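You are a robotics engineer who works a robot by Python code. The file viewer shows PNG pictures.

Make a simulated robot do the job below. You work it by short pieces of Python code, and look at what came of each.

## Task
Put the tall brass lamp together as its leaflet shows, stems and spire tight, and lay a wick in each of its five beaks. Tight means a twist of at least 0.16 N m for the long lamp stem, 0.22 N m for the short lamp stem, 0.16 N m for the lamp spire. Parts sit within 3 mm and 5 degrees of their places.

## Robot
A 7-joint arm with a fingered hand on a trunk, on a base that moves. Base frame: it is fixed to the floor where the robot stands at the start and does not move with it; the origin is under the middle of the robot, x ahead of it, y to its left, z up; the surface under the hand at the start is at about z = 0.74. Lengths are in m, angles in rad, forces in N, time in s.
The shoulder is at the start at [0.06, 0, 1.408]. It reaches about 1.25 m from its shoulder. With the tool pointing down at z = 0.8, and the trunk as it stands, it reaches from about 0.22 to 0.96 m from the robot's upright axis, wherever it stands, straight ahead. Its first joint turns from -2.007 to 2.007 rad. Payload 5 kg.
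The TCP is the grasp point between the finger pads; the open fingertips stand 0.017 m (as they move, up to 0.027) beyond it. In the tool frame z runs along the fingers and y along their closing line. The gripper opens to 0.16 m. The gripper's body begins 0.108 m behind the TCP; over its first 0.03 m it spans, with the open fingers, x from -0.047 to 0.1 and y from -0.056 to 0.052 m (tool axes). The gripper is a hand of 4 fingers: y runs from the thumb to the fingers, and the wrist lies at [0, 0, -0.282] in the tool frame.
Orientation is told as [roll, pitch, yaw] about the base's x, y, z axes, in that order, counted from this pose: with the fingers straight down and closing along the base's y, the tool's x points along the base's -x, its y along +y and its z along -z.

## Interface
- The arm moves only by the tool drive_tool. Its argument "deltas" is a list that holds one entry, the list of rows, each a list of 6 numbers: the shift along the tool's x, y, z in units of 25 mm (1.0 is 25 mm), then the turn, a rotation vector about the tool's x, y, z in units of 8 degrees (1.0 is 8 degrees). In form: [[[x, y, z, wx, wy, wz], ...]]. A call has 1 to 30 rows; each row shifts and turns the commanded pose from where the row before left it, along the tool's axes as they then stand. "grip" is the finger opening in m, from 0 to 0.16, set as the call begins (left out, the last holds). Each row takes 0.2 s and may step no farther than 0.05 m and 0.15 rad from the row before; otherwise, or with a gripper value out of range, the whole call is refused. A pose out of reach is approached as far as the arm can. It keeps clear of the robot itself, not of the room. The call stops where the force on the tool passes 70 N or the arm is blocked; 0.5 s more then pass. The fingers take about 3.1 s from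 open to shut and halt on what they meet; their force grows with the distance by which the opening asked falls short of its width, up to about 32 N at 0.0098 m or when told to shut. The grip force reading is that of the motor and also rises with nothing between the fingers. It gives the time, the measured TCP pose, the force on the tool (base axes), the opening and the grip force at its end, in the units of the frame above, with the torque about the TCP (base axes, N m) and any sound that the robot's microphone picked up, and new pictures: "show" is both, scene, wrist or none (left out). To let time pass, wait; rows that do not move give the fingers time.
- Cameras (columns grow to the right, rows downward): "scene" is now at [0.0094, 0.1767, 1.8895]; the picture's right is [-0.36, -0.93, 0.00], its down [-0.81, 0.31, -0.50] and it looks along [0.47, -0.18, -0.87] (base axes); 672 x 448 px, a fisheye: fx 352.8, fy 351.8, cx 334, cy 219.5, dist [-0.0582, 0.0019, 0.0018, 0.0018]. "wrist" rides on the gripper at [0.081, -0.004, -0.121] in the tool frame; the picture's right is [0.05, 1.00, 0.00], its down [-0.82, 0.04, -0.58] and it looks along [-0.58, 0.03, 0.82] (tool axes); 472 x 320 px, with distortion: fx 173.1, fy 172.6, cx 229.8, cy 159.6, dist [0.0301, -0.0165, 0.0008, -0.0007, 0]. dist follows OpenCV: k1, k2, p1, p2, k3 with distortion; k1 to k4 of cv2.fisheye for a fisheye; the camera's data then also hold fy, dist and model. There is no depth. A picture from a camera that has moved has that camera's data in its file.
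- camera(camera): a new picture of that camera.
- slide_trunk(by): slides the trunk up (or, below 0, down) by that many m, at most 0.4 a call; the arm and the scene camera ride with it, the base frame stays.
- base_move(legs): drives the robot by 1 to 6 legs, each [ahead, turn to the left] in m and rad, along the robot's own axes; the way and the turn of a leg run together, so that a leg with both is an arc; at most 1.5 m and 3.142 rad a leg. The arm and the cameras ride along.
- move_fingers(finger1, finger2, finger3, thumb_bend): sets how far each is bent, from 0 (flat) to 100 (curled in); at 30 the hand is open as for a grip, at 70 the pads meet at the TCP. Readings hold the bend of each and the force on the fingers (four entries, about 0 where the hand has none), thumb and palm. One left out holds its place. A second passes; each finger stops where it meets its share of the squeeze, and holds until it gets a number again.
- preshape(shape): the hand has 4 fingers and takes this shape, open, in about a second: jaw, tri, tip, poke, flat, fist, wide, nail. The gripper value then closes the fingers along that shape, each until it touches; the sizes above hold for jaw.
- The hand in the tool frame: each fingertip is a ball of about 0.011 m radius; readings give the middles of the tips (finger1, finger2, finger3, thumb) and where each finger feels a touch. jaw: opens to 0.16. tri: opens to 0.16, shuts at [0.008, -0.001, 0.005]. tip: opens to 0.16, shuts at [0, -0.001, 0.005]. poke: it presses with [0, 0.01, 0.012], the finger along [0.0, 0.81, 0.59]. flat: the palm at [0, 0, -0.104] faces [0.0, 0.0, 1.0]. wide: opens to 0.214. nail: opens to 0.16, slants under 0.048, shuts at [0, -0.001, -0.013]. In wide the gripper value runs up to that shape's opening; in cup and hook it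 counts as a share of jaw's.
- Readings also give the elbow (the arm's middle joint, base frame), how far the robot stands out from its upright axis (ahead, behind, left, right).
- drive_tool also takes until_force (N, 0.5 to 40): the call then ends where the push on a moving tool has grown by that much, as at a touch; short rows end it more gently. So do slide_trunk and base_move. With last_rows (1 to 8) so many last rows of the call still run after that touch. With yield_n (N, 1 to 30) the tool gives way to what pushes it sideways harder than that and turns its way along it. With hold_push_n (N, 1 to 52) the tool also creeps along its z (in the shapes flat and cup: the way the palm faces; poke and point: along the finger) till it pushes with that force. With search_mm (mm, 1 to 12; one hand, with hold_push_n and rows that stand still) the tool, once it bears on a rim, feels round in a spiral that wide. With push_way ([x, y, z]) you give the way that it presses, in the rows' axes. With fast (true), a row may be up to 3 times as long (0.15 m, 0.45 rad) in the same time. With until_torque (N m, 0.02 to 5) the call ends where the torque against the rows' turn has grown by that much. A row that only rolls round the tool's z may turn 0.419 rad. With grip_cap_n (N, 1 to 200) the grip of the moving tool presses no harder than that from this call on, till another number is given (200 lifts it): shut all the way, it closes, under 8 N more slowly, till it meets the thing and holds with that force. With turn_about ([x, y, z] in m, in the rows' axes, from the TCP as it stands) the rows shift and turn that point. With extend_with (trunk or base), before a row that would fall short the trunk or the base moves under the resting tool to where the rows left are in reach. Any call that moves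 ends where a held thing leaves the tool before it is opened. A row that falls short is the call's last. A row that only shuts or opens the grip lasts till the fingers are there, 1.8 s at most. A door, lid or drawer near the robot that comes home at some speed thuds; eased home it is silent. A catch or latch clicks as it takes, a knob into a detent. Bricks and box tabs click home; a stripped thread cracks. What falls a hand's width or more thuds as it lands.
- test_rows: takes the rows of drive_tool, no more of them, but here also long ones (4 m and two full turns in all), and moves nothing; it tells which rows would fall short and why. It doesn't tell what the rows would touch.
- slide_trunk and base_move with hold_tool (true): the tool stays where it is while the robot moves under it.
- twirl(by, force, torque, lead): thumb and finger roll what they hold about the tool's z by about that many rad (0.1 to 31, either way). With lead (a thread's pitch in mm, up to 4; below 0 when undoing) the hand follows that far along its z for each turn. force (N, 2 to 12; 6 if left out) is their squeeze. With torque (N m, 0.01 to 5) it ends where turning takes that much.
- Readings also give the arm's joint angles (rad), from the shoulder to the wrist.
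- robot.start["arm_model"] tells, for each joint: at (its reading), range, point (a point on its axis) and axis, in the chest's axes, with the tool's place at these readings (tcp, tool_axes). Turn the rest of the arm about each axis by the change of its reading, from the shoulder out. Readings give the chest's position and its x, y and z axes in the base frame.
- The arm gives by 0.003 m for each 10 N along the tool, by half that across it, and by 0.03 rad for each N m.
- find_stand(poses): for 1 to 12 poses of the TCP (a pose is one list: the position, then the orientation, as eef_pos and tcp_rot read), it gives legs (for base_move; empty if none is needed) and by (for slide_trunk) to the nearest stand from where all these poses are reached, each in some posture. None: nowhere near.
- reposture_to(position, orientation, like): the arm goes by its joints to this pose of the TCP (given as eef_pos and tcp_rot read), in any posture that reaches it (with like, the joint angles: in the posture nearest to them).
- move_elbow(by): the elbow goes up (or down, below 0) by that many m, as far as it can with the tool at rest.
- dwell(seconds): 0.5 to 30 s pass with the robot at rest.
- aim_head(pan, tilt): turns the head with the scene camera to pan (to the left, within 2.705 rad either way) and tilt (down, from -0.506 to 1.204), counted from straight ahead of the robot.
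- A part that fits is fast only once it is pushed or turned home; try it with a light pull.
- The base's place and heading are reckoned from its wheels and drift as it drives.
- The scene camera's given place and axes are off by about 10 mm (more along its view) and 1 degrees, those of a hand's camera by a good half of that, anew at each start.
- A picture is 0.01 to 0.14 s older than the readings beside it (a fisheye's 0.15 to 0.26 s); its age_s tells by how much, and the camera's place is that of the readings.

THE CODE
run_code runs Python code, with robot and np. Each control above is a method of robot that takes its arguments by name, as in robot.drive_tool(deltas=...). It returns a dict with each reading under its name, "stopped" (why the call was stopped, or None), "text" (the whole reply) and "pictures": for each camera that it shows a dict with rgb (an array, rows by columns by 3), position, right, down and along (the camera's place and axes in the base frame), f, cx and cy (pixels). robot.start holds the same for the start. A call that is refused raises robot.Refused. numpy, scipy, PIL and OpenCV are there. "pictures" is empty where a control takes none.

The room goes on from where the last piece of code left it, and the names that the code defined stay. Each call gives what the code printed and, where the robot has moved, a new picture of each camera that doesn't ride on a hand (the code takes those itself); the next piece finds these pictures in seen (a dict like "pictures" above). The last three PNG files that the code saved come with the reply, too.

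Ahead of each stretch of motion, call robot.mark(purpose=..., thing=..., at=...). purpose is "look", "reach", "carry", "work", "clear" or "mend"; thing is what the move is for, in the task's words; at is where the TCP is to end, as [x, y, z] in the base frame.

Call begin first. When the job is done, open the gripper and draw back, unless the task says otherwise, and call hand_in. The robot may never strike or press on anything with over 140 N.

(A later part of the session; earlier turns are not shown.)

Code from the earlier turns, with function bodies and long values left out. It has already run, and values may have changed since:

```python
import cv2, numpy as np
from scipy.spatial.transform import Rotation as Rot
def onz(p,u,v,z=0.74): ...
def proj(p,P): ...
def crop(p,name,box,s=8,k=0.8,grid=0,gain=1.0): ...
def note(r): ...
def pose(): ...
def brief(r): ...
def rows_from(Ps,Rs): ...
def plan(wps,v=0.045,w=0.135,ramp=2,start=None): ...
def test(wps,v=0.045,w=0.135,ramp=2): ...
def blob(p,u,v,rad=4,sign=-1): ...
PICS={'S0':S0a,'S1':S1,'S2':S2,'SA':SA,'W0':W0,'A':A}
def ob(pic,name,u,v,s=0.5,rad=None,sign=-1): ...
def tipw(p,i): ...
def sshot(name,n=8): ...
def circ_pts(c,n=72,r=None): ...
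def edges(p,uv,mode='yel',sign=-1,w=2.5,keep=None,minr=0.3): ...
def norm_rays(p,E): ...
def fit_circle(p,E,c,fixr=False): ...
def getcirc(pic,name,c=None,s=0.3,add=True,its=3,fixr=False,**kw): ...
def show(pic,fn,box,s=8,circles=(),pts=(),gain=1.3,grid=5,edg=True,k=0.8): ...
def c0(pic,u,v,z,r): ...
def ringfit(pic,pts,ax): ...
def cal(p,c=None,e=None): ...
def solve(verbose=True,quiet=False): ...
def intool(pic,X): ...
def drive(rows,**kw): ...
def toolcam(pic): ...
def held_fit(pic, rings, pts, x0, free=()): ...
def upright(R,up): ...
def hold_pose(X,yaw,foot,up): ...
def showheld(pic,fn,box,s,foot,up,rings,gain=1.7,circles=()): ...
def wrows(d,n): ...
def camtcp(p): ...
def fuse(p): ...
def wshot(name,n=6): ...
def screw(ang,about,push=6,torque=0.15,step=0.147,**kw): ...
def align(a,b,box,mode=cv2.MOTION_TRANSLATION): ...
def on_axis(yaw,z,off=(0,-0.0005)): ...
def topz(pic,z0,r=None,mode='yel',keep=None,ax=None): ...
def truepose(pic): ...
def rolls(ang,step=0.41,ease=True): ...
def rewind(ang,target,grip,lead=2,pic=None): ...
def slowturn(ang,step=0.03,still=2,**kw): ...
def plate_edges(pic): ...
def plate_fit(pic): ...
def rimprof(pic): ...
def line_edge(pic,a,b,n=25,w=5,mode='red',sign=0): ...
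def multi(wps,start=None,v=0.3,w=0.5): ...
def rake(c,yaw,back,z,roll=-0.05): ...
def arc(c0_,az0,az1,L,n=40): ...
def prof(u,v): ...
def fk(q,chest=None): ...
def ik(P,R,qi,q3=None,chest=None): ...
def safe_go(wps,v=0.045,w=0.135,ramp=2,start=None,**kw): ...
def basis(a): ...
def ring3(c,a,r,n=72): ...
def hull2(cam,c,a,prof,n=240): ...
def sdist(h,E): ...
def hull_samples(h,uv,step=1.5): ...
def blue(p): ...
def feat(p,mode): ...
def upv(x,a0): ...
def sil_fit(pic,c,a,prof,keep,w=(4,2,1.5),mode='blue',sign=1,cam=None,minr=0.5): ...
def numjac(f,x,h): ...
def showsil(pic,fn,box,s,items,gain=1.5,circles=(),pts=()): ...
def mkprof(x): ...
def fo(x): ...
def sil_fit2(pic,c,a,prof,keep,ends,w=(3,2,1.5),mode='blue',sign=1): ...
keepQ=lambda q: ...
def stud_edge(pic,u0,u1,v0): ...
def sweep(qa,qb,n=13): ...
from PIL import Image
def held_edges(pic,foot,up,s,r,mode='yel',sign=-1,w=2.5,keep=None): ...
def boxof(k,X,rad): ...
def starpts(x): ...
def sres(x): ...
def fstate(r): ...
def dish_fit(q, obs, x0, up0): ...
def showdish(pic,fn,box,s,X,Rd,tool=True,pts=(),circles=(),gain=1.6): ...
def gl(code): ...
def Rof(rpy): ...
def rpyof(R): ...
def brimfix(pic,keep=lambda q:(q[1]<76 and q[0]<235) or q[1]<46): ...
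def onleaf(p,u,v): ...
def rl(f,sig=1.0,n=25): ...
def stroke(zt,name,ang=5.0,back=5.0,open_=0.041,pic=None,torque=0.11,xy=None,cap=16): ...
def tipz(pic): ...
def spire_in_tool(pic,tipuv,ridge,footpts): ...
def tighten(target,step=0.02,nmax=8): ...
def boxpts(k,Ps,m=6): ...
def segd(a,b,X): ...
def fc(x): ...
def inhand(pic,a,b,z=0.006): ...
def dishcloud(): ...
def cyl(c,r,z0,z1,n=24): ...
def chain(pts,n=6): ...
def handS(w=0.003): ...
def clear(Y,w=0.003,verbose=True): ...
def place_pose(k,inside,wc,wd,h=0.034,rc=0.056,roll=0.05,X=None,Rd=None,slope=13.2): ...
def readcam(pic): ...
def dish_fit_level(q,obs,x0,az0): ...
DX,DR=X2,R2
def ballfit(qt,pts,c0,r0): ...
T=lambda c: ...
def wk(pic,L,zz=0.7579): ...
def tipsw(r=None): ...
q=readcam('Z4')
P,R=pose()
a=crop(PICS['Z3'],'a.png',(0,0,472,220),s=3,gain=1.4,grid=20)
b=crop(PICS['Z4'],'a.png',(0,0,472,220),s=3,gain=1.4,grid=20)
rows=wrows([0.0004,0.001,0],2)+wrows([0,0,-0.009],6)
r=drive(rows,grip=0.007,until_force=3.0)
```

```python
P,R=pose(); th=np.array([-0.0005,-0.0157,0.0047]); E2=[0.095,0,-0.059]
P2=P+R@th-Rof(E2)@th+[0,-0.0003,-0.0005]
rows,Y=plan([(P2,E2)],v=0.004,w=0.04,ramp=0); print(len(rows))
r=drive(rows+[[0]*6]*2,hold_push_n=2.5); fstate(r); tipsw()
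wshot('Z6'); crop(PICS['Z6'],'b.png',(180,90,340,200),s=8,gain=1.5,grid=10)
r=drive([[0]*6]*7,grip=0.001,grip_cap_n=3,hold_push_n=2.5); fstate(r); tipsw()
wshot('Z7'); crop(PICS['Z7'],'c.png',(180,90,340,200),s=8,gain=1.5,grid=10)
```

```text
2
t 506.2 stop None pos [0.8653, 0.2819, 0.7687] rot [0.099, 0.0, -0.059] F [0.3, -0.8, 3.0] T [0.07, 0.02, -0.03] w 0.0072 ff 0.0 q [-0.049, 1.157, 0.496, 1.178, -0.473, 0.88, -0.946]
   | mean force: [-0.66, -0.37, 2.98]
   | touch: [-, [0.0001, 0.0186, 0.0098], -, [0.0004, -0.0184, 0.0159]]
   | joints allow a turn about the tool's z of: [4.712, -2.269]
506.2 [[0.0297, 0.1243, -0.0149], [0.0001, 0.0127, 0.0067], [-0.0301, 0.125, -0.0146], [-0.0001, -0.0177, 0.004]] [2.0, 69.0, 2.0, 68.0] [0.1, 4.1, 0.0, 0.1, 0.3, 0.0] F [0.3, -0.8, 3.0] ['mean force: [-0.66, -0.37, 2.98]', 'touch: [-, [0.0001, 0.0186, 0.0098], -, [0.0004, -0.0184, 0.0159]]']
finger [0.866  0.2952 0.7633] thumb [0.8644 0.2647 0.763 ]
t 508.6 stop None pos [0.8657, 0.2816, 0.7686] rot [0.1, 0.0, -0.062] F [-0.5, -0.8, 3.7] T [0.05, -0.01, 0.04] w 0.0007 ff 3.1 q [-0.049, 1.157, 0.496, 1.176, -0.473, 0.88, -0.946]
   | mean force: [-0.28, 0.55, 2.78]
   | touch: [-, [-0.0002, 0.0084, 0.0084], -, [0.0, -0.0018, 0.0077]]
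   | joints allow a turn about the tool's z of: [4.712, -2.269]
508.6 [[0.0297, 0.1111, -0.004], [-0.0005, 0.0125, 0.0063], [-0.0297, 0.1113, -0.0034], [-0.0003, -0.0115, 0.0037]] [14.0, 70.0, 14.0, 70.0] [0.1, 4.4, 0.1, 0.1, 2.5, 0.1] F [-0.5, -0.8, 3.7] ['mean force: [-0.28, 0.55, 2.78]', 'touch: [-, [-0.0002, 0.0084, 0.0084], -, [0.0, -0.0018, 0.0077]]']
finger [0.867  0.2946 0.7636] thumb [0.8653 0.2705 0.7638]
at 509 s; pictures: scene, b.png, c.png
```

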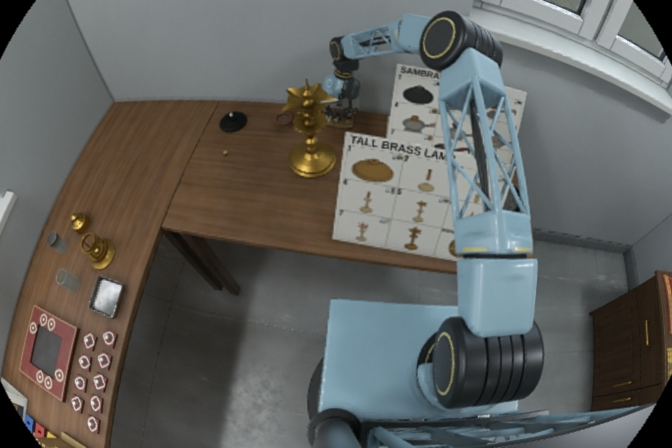

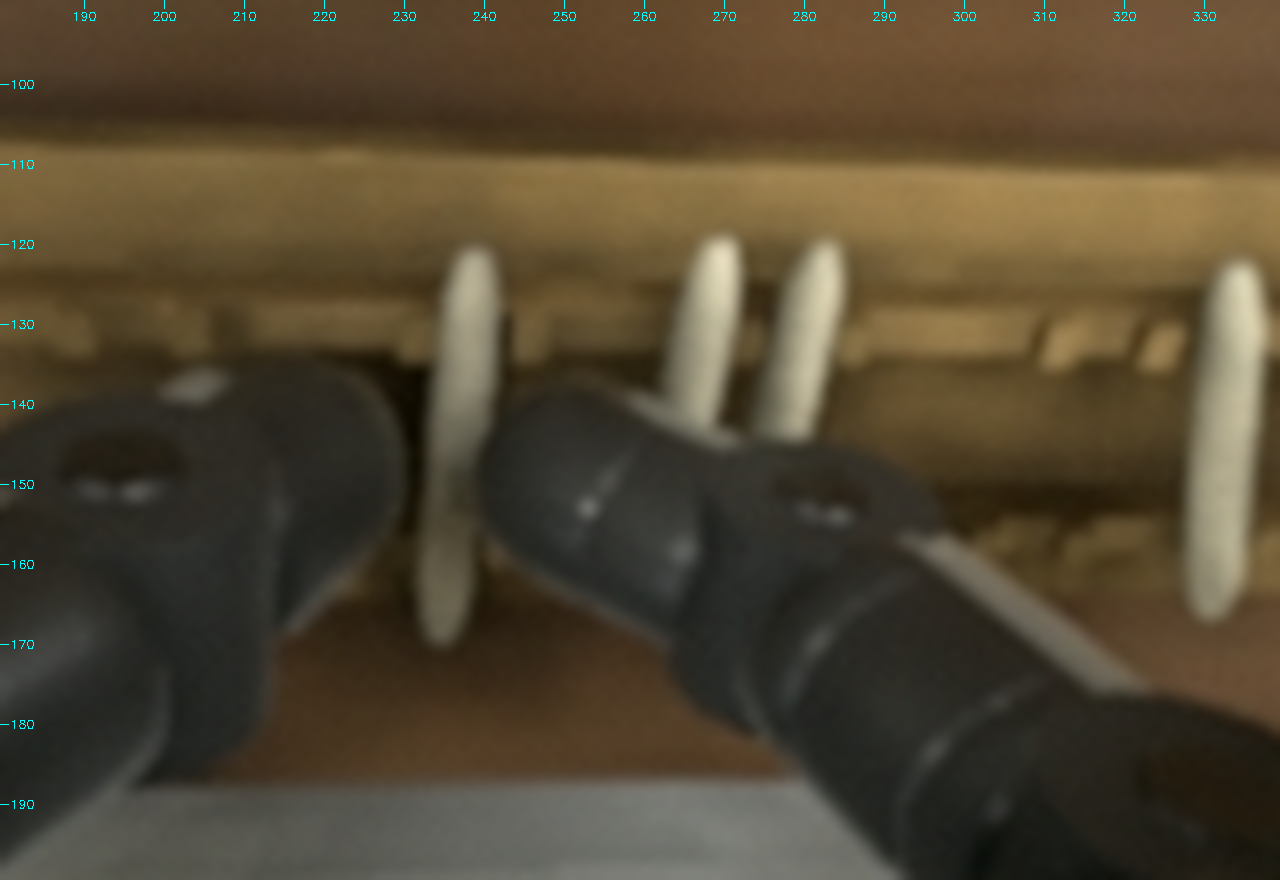

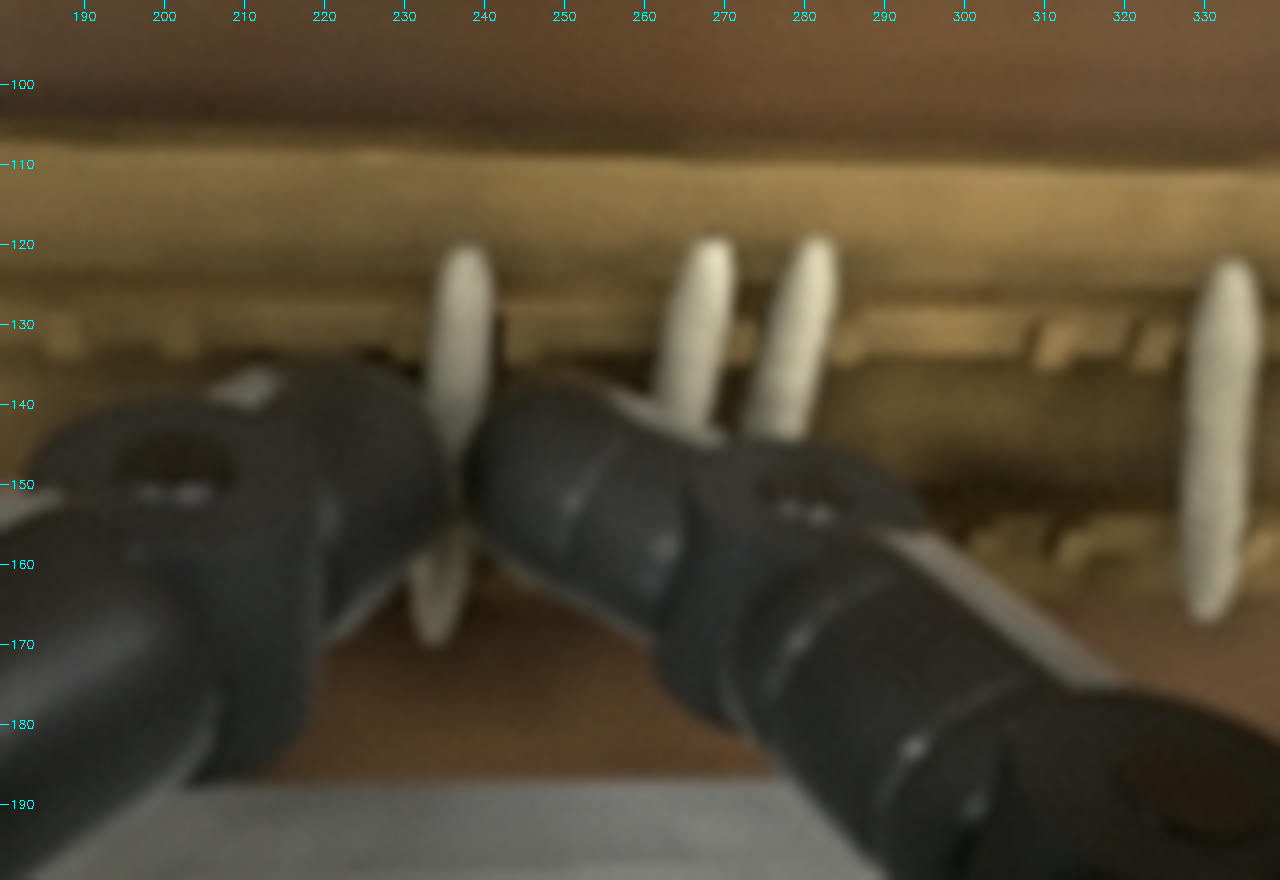

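```python
robot.mark(purpose="carry",thing="wick",at=[0.865,0.280,0.779])
r=drive(wrows([0,-0.0015,0.011],3)); fstate(r); tipsw()
wshot('Z8'); crop(PICS['Z8'],'c.png',(180,90,340,200),s=8,gain=1.5,grid=10)
```

```text
t 509.8 stop None pos [0.8655, 0.2811, 0.7789] rot [0.098, 0.0, -0.062] F [0.2, 0.7, -0.9] T [-0.02, 0.01, -0.02] w 0.0008 ff 2.6 q [-0.045, 1.145, 0.497, 1.182, -0.468, 0.89, -0.948]
   | touch: [-, [0.0004, 0.0027, 0.0089], -, [0.0004, -0.0026, 0.0093]]
   | joints allow a turn about the tool's z of: [4.712, -2.269]
509.8 [[0.0297, 0.1111, -0.004], [-0.0005, 0.0125, 0.0063], [-0.0297, 0.1113, -0.0034], [-0.0003, -0.0115, 0.0037]] [14.0, 69.0, 14.0, 70.0] [0.0, 2.1, 0.0, 0.1, 2.0, 0.0] F [0.2, 0.7, -0.9] ['touch: [-, [0.0004, 0.0027, 0.0089], -, [0.0004, -0.0026, 0.0093]]']
finger [0.8668 0.2941 0.7739] thumb [0.8651 0.27   0.7741]
at 510 s; pictures: scene, c.png
```

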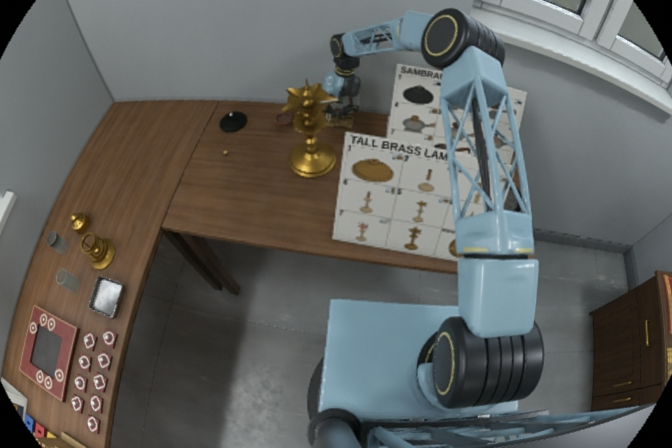

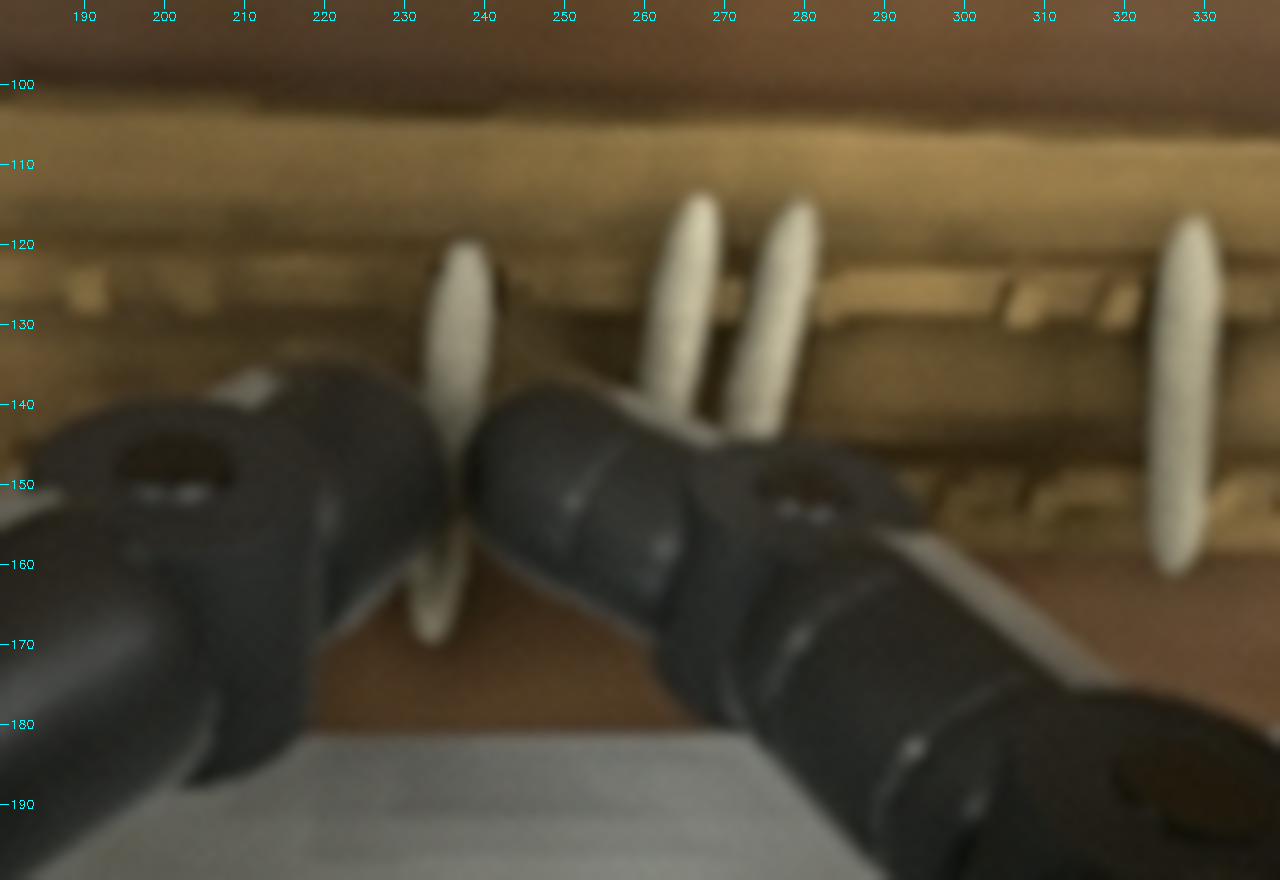

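```python
robot.mark(purpose="carry",thing="wick",at=[0.863,0.243,0.783])
r=safe_go([([0.863,0.243,0.783],[0.095,0,-0.059])],v=0.012,ramp=1); fstate(r)
wshot('Z9')
import time; time.sleep(1.8)
wshot('Z10')
A=[crop(PICS[n],'c.png',(220,112,252,178),s=14,gain=1.7,grid=5) for n in('Z7','Z8','Z9','Z10')]; Image.fromarray(np.hstack(A)).save('c.png')
print([PICS[n].get('time_s') for n in('Z9','Z10')]); r=note(robot.camera(camera='wrist')) if False else None
```

```text
t 511.2 stop None pos [0.8631, 0.2421, 0.7837] rot [0.098, 0.0, -0.062] F [-0.1, -0.7, 0.3] T [0.03, 0.01, -0.01] w 0.0005 ff 3.1 q [0.009, 1.115, 0.499, 1.239, -0.466, 0.867, -0.981]
   | touch: [-, [0.0001, 0.0026, 0.0088], -, [0.0, -0.0019, 0.0088]]
   | joints allow a turn about the tool's z of: [4.712, -2.269]
511.2 [[0.0297, 0.1111, -0.004], [0.0006, 0.0108, 0.0055], [-0.0297, 0.1113, -0.0034], [-0.0003, -0.0115, 0.0037]] [14.0, 70.0, 14.0, 70.0] [0.1, 2.3, 0.1, 0.1, 2.3, 0.0] F [-0.1, -0.7, 0.3] ['touch: [-, [0.0001, 0.0026, 0.0088], -, [0.0, -0.0019, 0.0088]]']
[None, None]
at 511 s; pictures: scene, c.png
```

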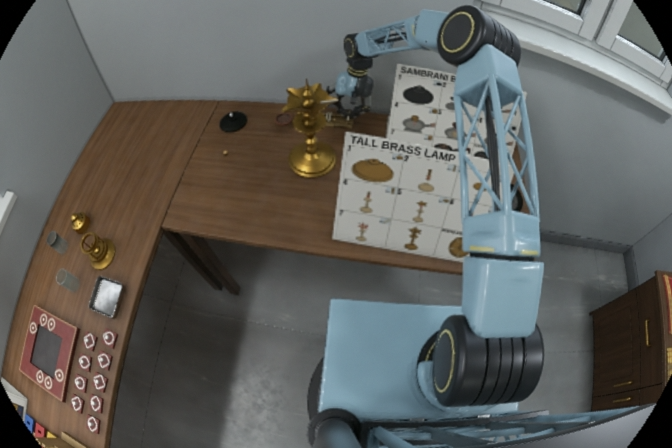

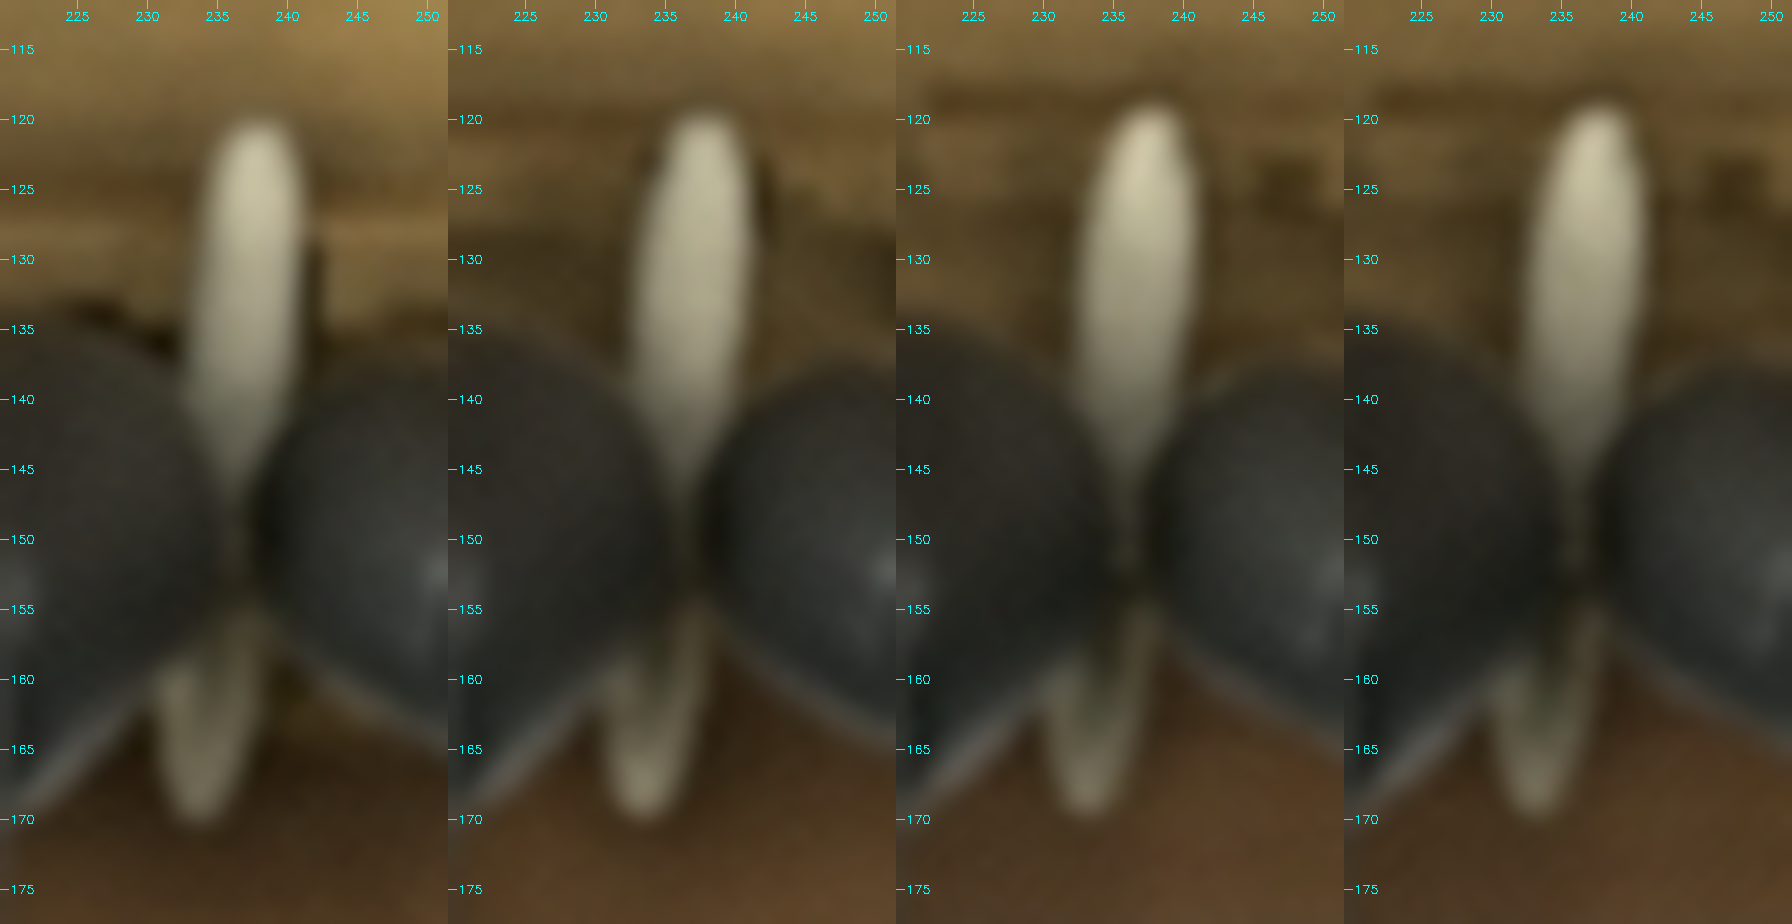

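```python
r=note(robot.dwell(seconds=1.5)); fstate(r); print(r['width'],r['finger_force'])
wshot('Z11')
A=[crop(PICS[n],'c.png',(220,112,252,178),s=14,gain=1.7,grid=5) for n in('Z9','Z10','Z11')]; Image.fromarray(np.hstack(A)).save('c.png')
from scipy.ndimage import map_coordinates
def endprof(pic,a,b):
    im=PICS[pic].get('f32',PICS[pic]['rgb']).astype(float)[...,2]
    a=np.array(a,float);b=np.array(b,float); t=np.linspace(0,1,200); out=[]
    pr=np.mean([map_coordinates(im,[a[1]+(b-a)[1]*t,a[0]+o+(b-a)[0]*t],order=3) for o in(-1,0,1)],0)
    m=(pr[:20].mean()+pr[-20:].mean())/2; i=np.argmin(np.abs(pr-m)); return round(float(a[1]+(b-a)[1]*t[i]),2)
for n in('Y5','Y6','Y7','Y8','Z7','Z8','Z9','Z10','Z11'): print(n,endprof(n,(238,115.5),(237.3,123)),endprof(n,(233.4,166),(232.8,174)))
```

```text
512.7 [[0.0297, 0.1111, -0.004], [0.0006, 0.0108, 0.0055], [-0.0297, 0.1113, -0.0034], [-0.0003, -0.0115, 0.0037]] [14.0, 70.0, 14.0, 70.0] [0.0, 2.3, 0.0, 0.0, 2.3, 0.0] F [0.0, 0.3, 0.0] ['mean force: [-0.1, 0.17, -0.02]', 'touch: [-, [0.0004, 0.0027, 0.0091], -, [0.0002, -0.0021, 0.0088]]']
0.0005 3.1
Y5 120.02 171.23
Y6 119.8 169.42
Y7 120.14 171.27
Y8 120.66 170.02
Z7 120.78 169.58
Z8 120.4 169.38
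Z9 119.91 169.38
Z10 119.87 169.3
Z11 119.87 169.34
at 513 s; pictures: scene, c.png
```

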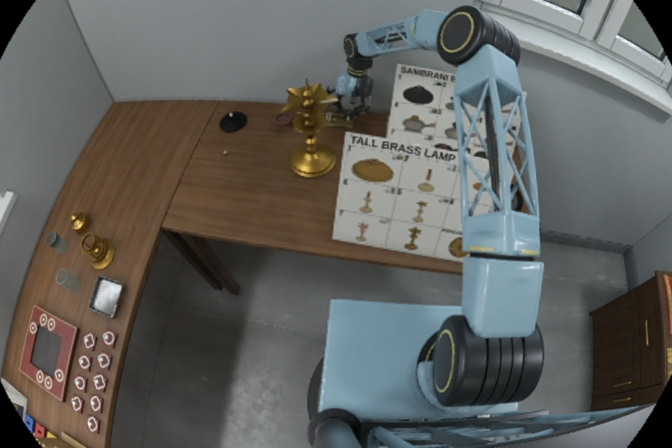

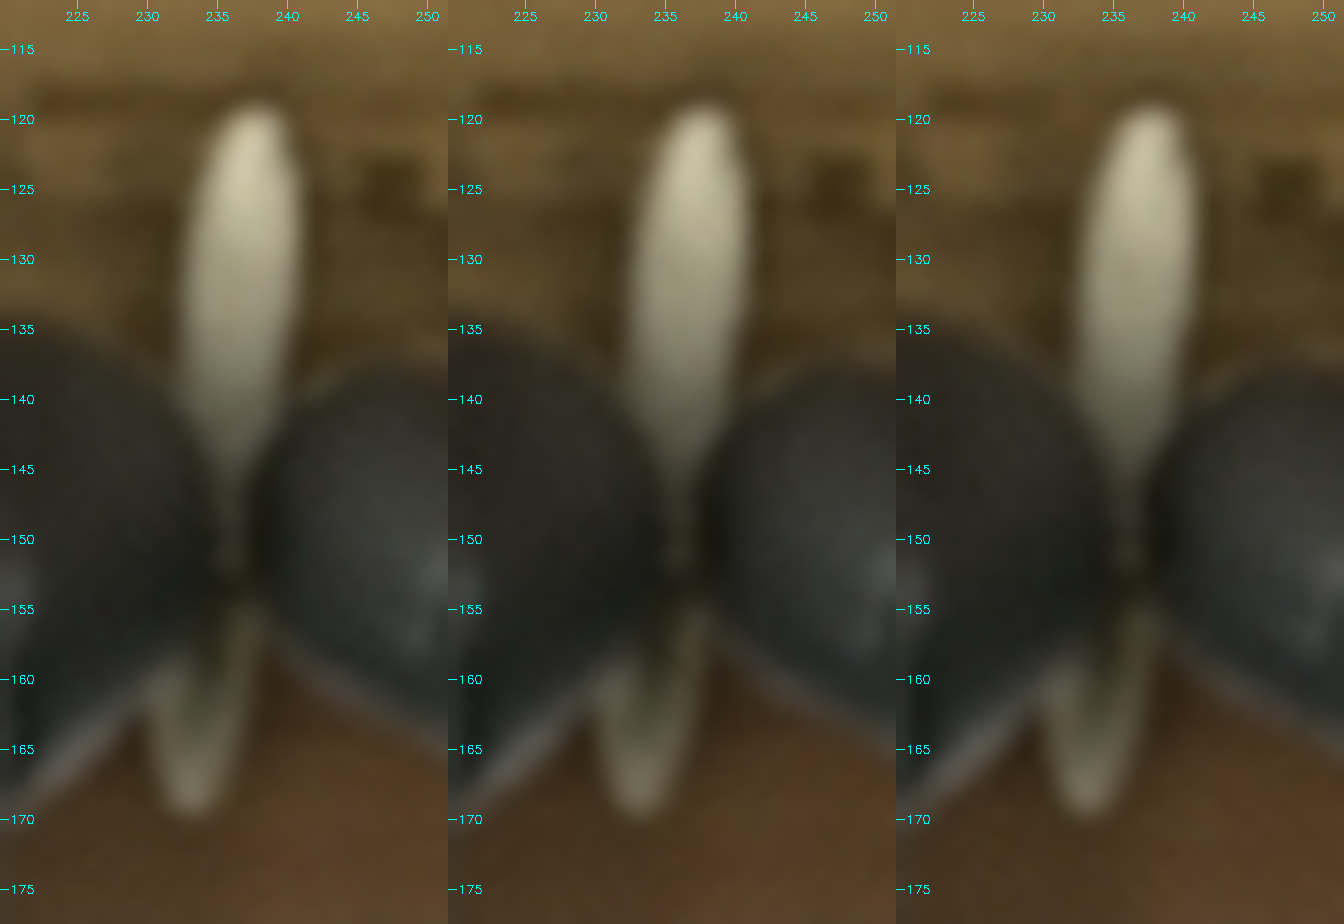

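```python
wc,wd=inhand('Z11',(237.7,118.9),(232.9,170.2),z=0.0102)
P3,E3=place_pose(3,False,wc,wd,rc=0.0565,h=0.0335-0.0042); print(P3,E3)
wps=[([0.858,0.235,0.90],[0.08,0.0,-0.05]),([0.835,0.232,1.04],[0.07,0.04,0.0]),([0.76,0.25,1.105],[0.06,0.12,0.12]),([0.67,0.30,1.095],[0.055,0.2,0.3]),(P3+[0,0,0.02],E3)]
rows,Y=plan(wps,v=0.035,w=0.125); print(len(rows)); b=clear(Y)
if min(v[0] for v in b.values())>0.012:
    robot.mark(purpose="carry",thing="wick",at=list(map(float,P3)))
    r=safe_go(wps,v=0.035,w=0.125); fstate(r)
    wshot('A1'); crop(PICS['A1'],'a.png',(0,0,472,320),s=3,gain=1.3,grid=20); showdish('A1','c.png',(140,90,340,230),7,DX,DR,tool=False,gain=1.5)
```

```text
ends [0.0239 0.0004 0.0102] [-0.0266  0.0005  0.0102] len 0.0505 centre [-0.0014  0.0005  0.0102] yaw -0.0
[0.6389 0.3245 1.0108] [0.0498 0.2304 0.3619]
18
{'dish': (0.0211, 17, [0.0, -0.014, 0.004]), 'spire': (0.0268, 15, [0.0, 0.02, 0.002]), 'plate': (0.0568, 17, [0.0, 0.012, 0.007]), 'wall': (0.0352, 0, [-0.04, 0.042, -0.114]), 'samb': (0.0501, 5, [0.0, -0.06, -0.04]), 'cup': (0.0687, 0, [0.03, 0.125, -0.014]), 'leaf': (0.0871, 17, [0.0, -0.034, -0.005])}
t 516.8 stop None pos [0.6381, 0.3243, 1.0305] rot [0.046, 0.234, 0.361] F [0.3, -0.7, 0.4] T [0.0, 0.0, 0.0] w 0.0005 ff 2.9 q [-0.003, 0.702, 0.723, 1.552, -0.349, 1.271, -1.138]
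   | touch: [-, [0.0002, 0.0035, 0.0098], -, [0.0, -0.0018, 0.0086]]
   | joints allow a turn about the tool's z of: [5.236, -2.443]
516.8 [[0.0297, 0.1111, -0.004], [0.0006, 0.0108, 0.0055], [-0.0295, 0.1106, -0.0037], [-0.0003, -0.0115, 0.0037]] [14.0, 70.0, 14.0, 70.0] [0.0, 2.2, 0.0, 0.0, 2.2, 0.1] F [0.3, -0.7, 0.4] ['touch: [-, [0.0002, 0.0035, 0.0098], -, [0.0, -0.0018, 0.0086]]']
at 517 s; pictures: scene, a.png, c.png
```

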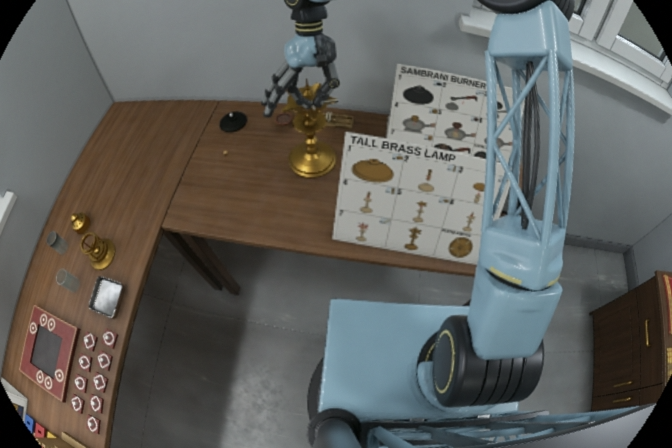

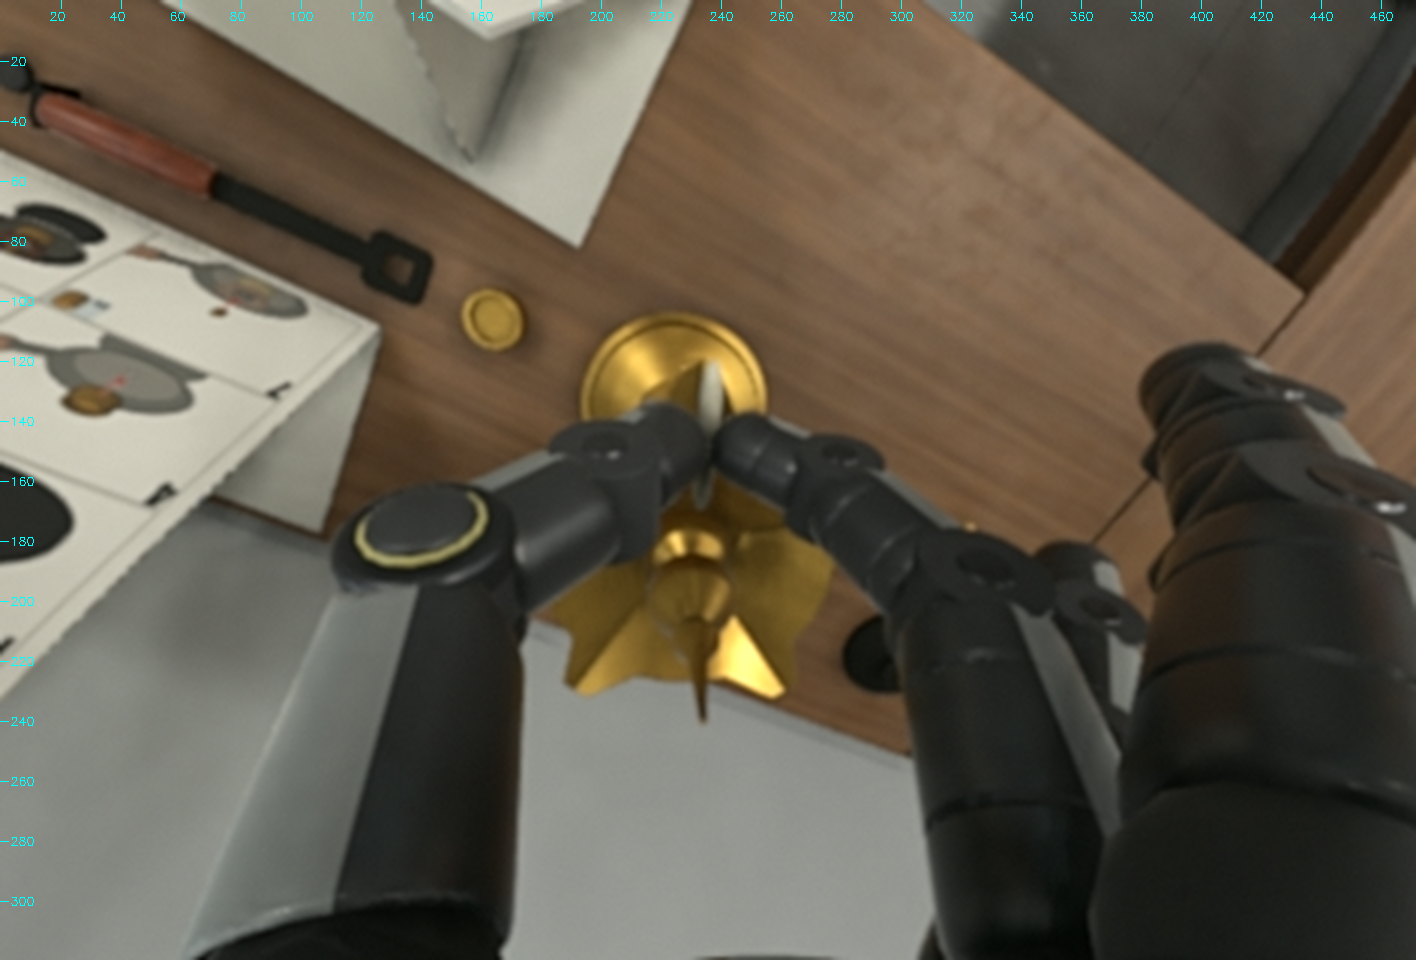

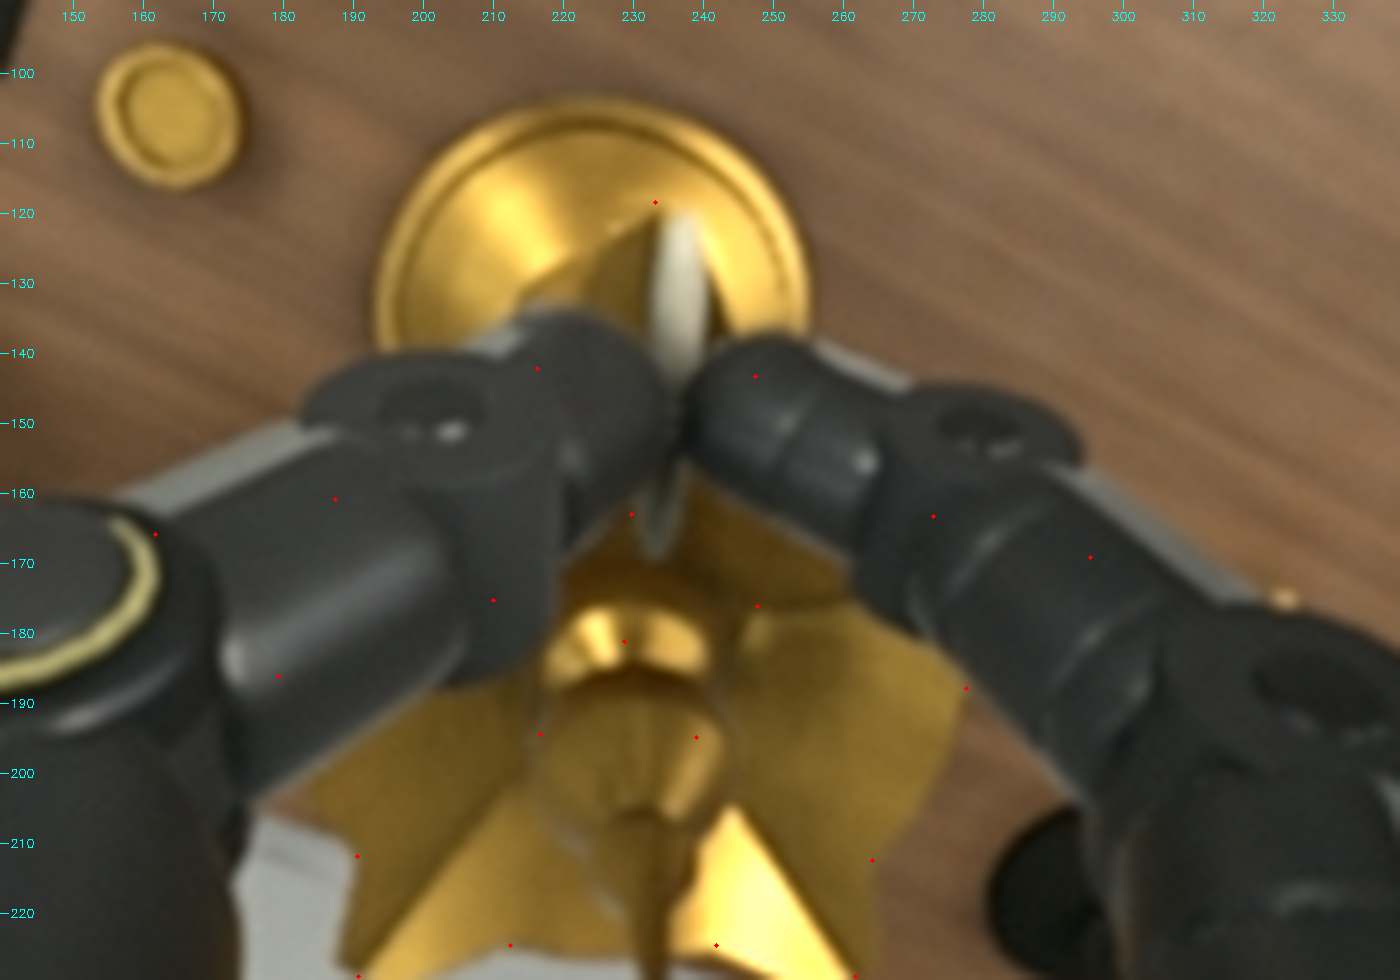

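```python
def restpt(k,r,X=None,Rd=None,up=0.0037):
    X=DX if X is None else X; Rd=DR if Rd is None else Rd
    return X+Rd@Rot.from_euler('z',k*72,degrees=True).as_matrix()@np.array([r,0,0.004+(r-0.0238)*np.tan(np.radians(13.2))+up])
X9,R9=dish_fit_level(readcam('Y9'),{'f':[(207.8,69.3),(270.3,72.5)],'n':[(176.6,108.5),(294,114.7)],'t':[(136.5,95),(331.2,105.3)]},DX,np.radians(-15.2))
print(proj(readcam('Y9'),[restpt(4,r,X9,R9) for r in(0.0315,0.074,0.077,0.080,0.083)]).round(1))
crop(PICS['Y9'],'a.png',(214,130,252,170),s=24,gain=1.25,grid=5,k=0.5)
crop(PICS['A1'],'b.png',(175,105,290,245),s=8,gain=1.4,grid=5)
sshot('SA1'); c=proj(cal(PICS['SA1']),DX)[0]; crop(PICS['SA1'],'c.png',(int(c[0])-40,int(c[1])-30,int(c[0])+45,int(c[1])+25),s=14,gain=1.3,grid=5)
```

```text
level fit [0.6908 0.3446 0.971 ] -15.2 rms 0.3
[[236.2 104.9]
 [232.4 150.4]
 [232.1 153.1]
 [231.9 155.7]
 [231.7 158.3]]
at 517 s; pictures: a.png, b.png, c.png
```

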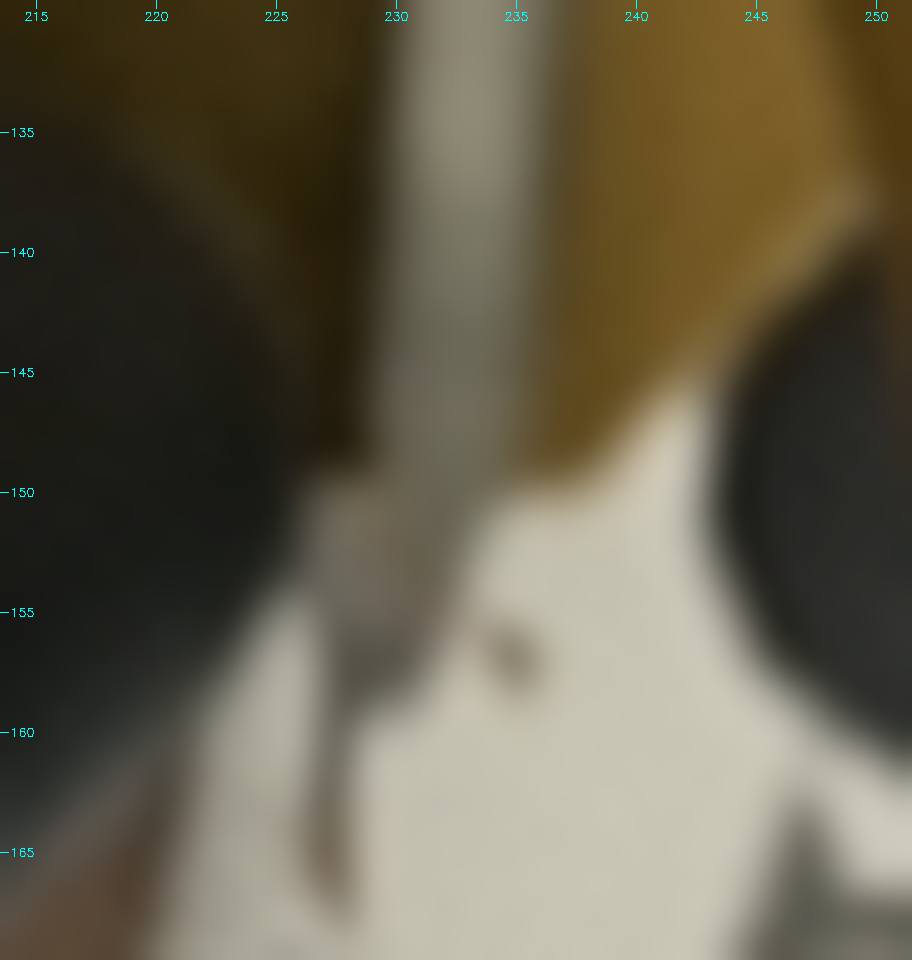

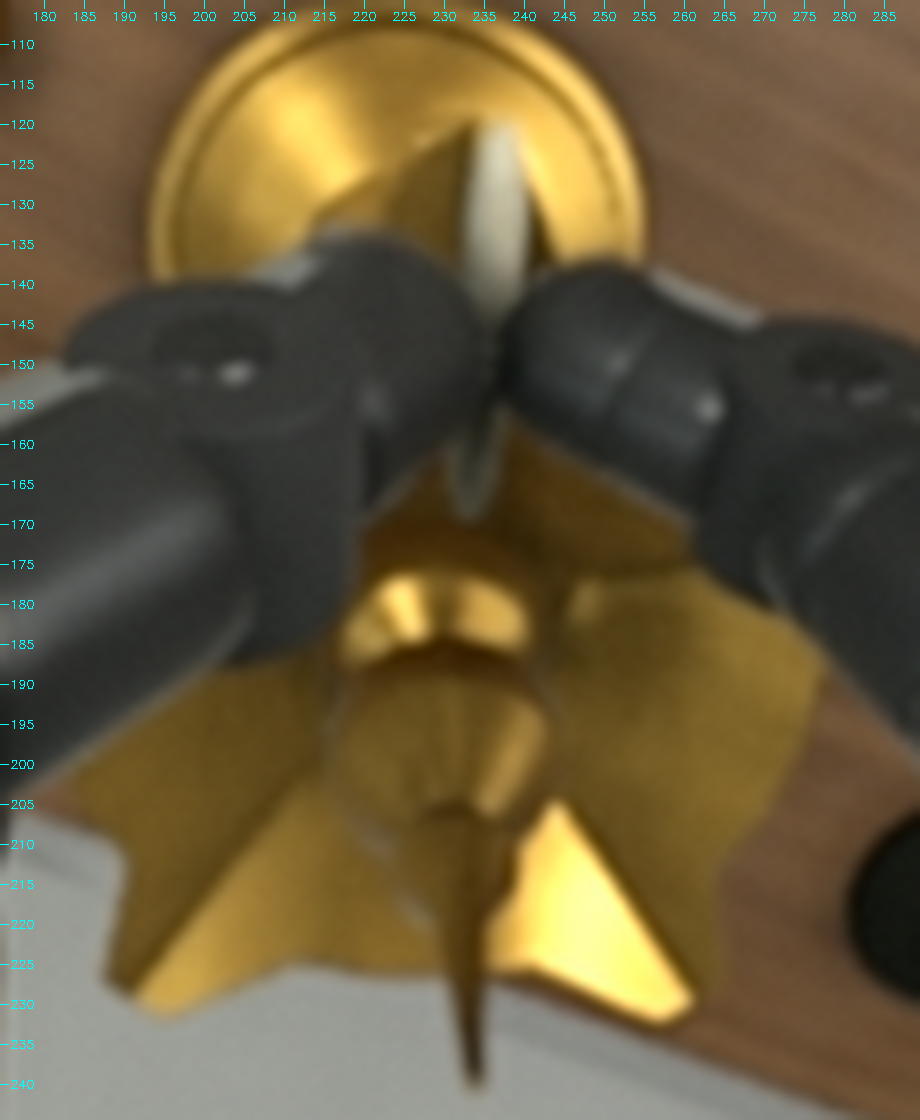

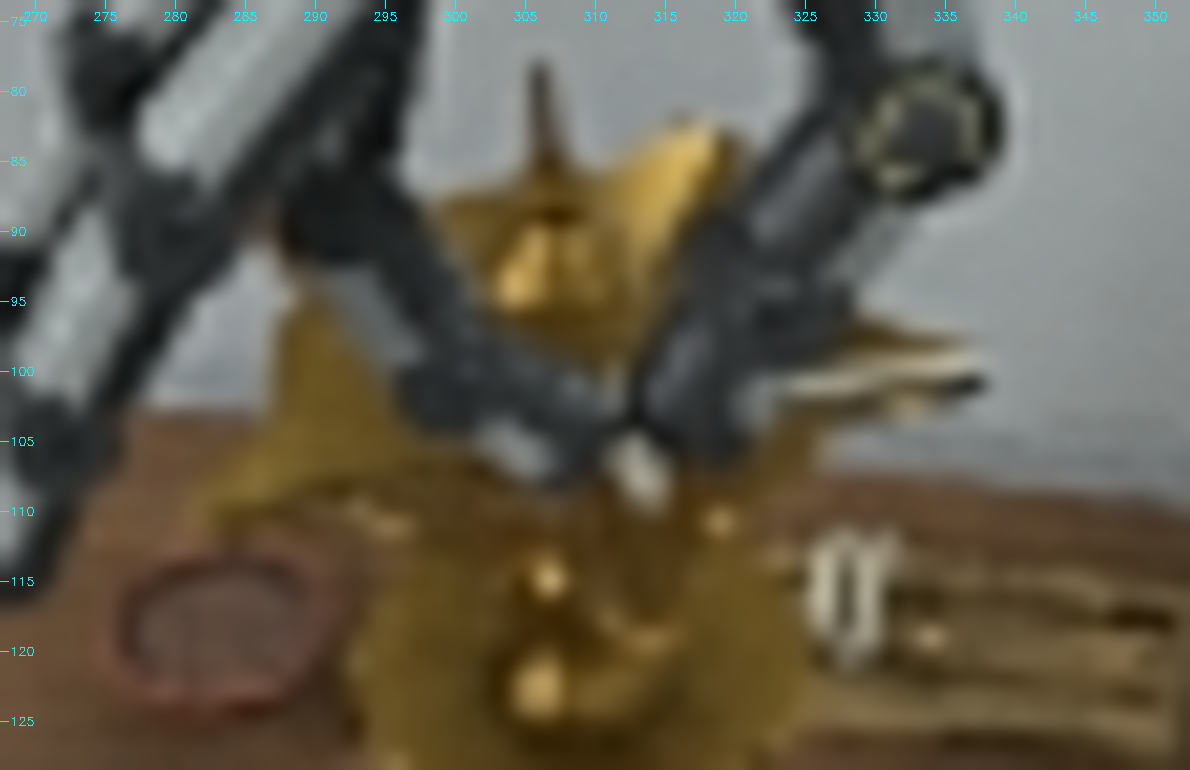

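```python
XA,RA=dish_fit_level(readcam('A1'),{'t':[(233.4,119.7),(191.3,229.3),(261,229.7)],'n':[(190,211.5),(264.3,213),(212,224.7),(241.5,225.7),(277.5,188.7)],'f':[(247.3,176.6)]},DX,np.radians(-15.2))
wc,wd=inhand('A1',(237.3,119.2),(233.0,169.8),z=0.0102)
XA[2]=0.5*(XA[2]+0.9712)
P3,E3=place_pose(3,False,wc,wd,rc=0.0568,h=0.0335-0.0042,X=XA,Rd=DR); print(P3,E3)
robot.mark(purpose="carry",thing="wick",at=list(map(float,P3)))
rows,Y=plan([(P3,E3)],v=0.006,w=0.05,ramp=1); print(len(rows))
r=drive(rows,until_force=2.0); fstate(r)
wshot('A2'); showdish('A2','a.png',(170,100,300,255),7,XA,DR,tool=False,gain=1.4)
```

```text
level fit [0.6914 0.3455 0.9708] -15.6 rms 0.36
ends [0.0236 0.0002 0.0102] [-0.0261  0.0005  0.0102] len 0.0498 centre [-0.0012  0.0003  0.0102] yaw -0.4
[0.6397 0.3249 1.0106] [0.0482 0.2308 0.3548]
4
t 518.0 stop None pos [0.6394, 0.3253, 1.01] rot [0.047, 0.233, 0.362] F [-0.2, 0.1, -0.4] T [0.01, 0.02, -0.02] w 0.0005 ff 3.5 q [-0.01, 0.726, 0.71, 1.557, -0.36, 1.243, -1.133]
   | touch: [-, [0.0004, 0.0034, 0.0085], -, [-0.0009, -0.0032, 0.0099]]
   | joints allow a turn about the tool's z of: [5.236, -2.443]
518.0 [[0.0297, 0.1111, -0.004], [0.0006, 0.0108, 0.0055], [-0.0295, 0.1106, -0.0037], [-0.0003, -0.0115, 0.0037]] [14.0, 70.0, 14.0, 70.0] [0.0, 2.2, 0.1, 0.0, 2.5, 0.1] F [-0.2, 0.1, -0.4] ['touch: [-, [0.0004, 0.0034, 0.0085], -, [-0.0009, -0.0032, 0.0099]]']
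at 519 s; pictures: scene, a.png
```

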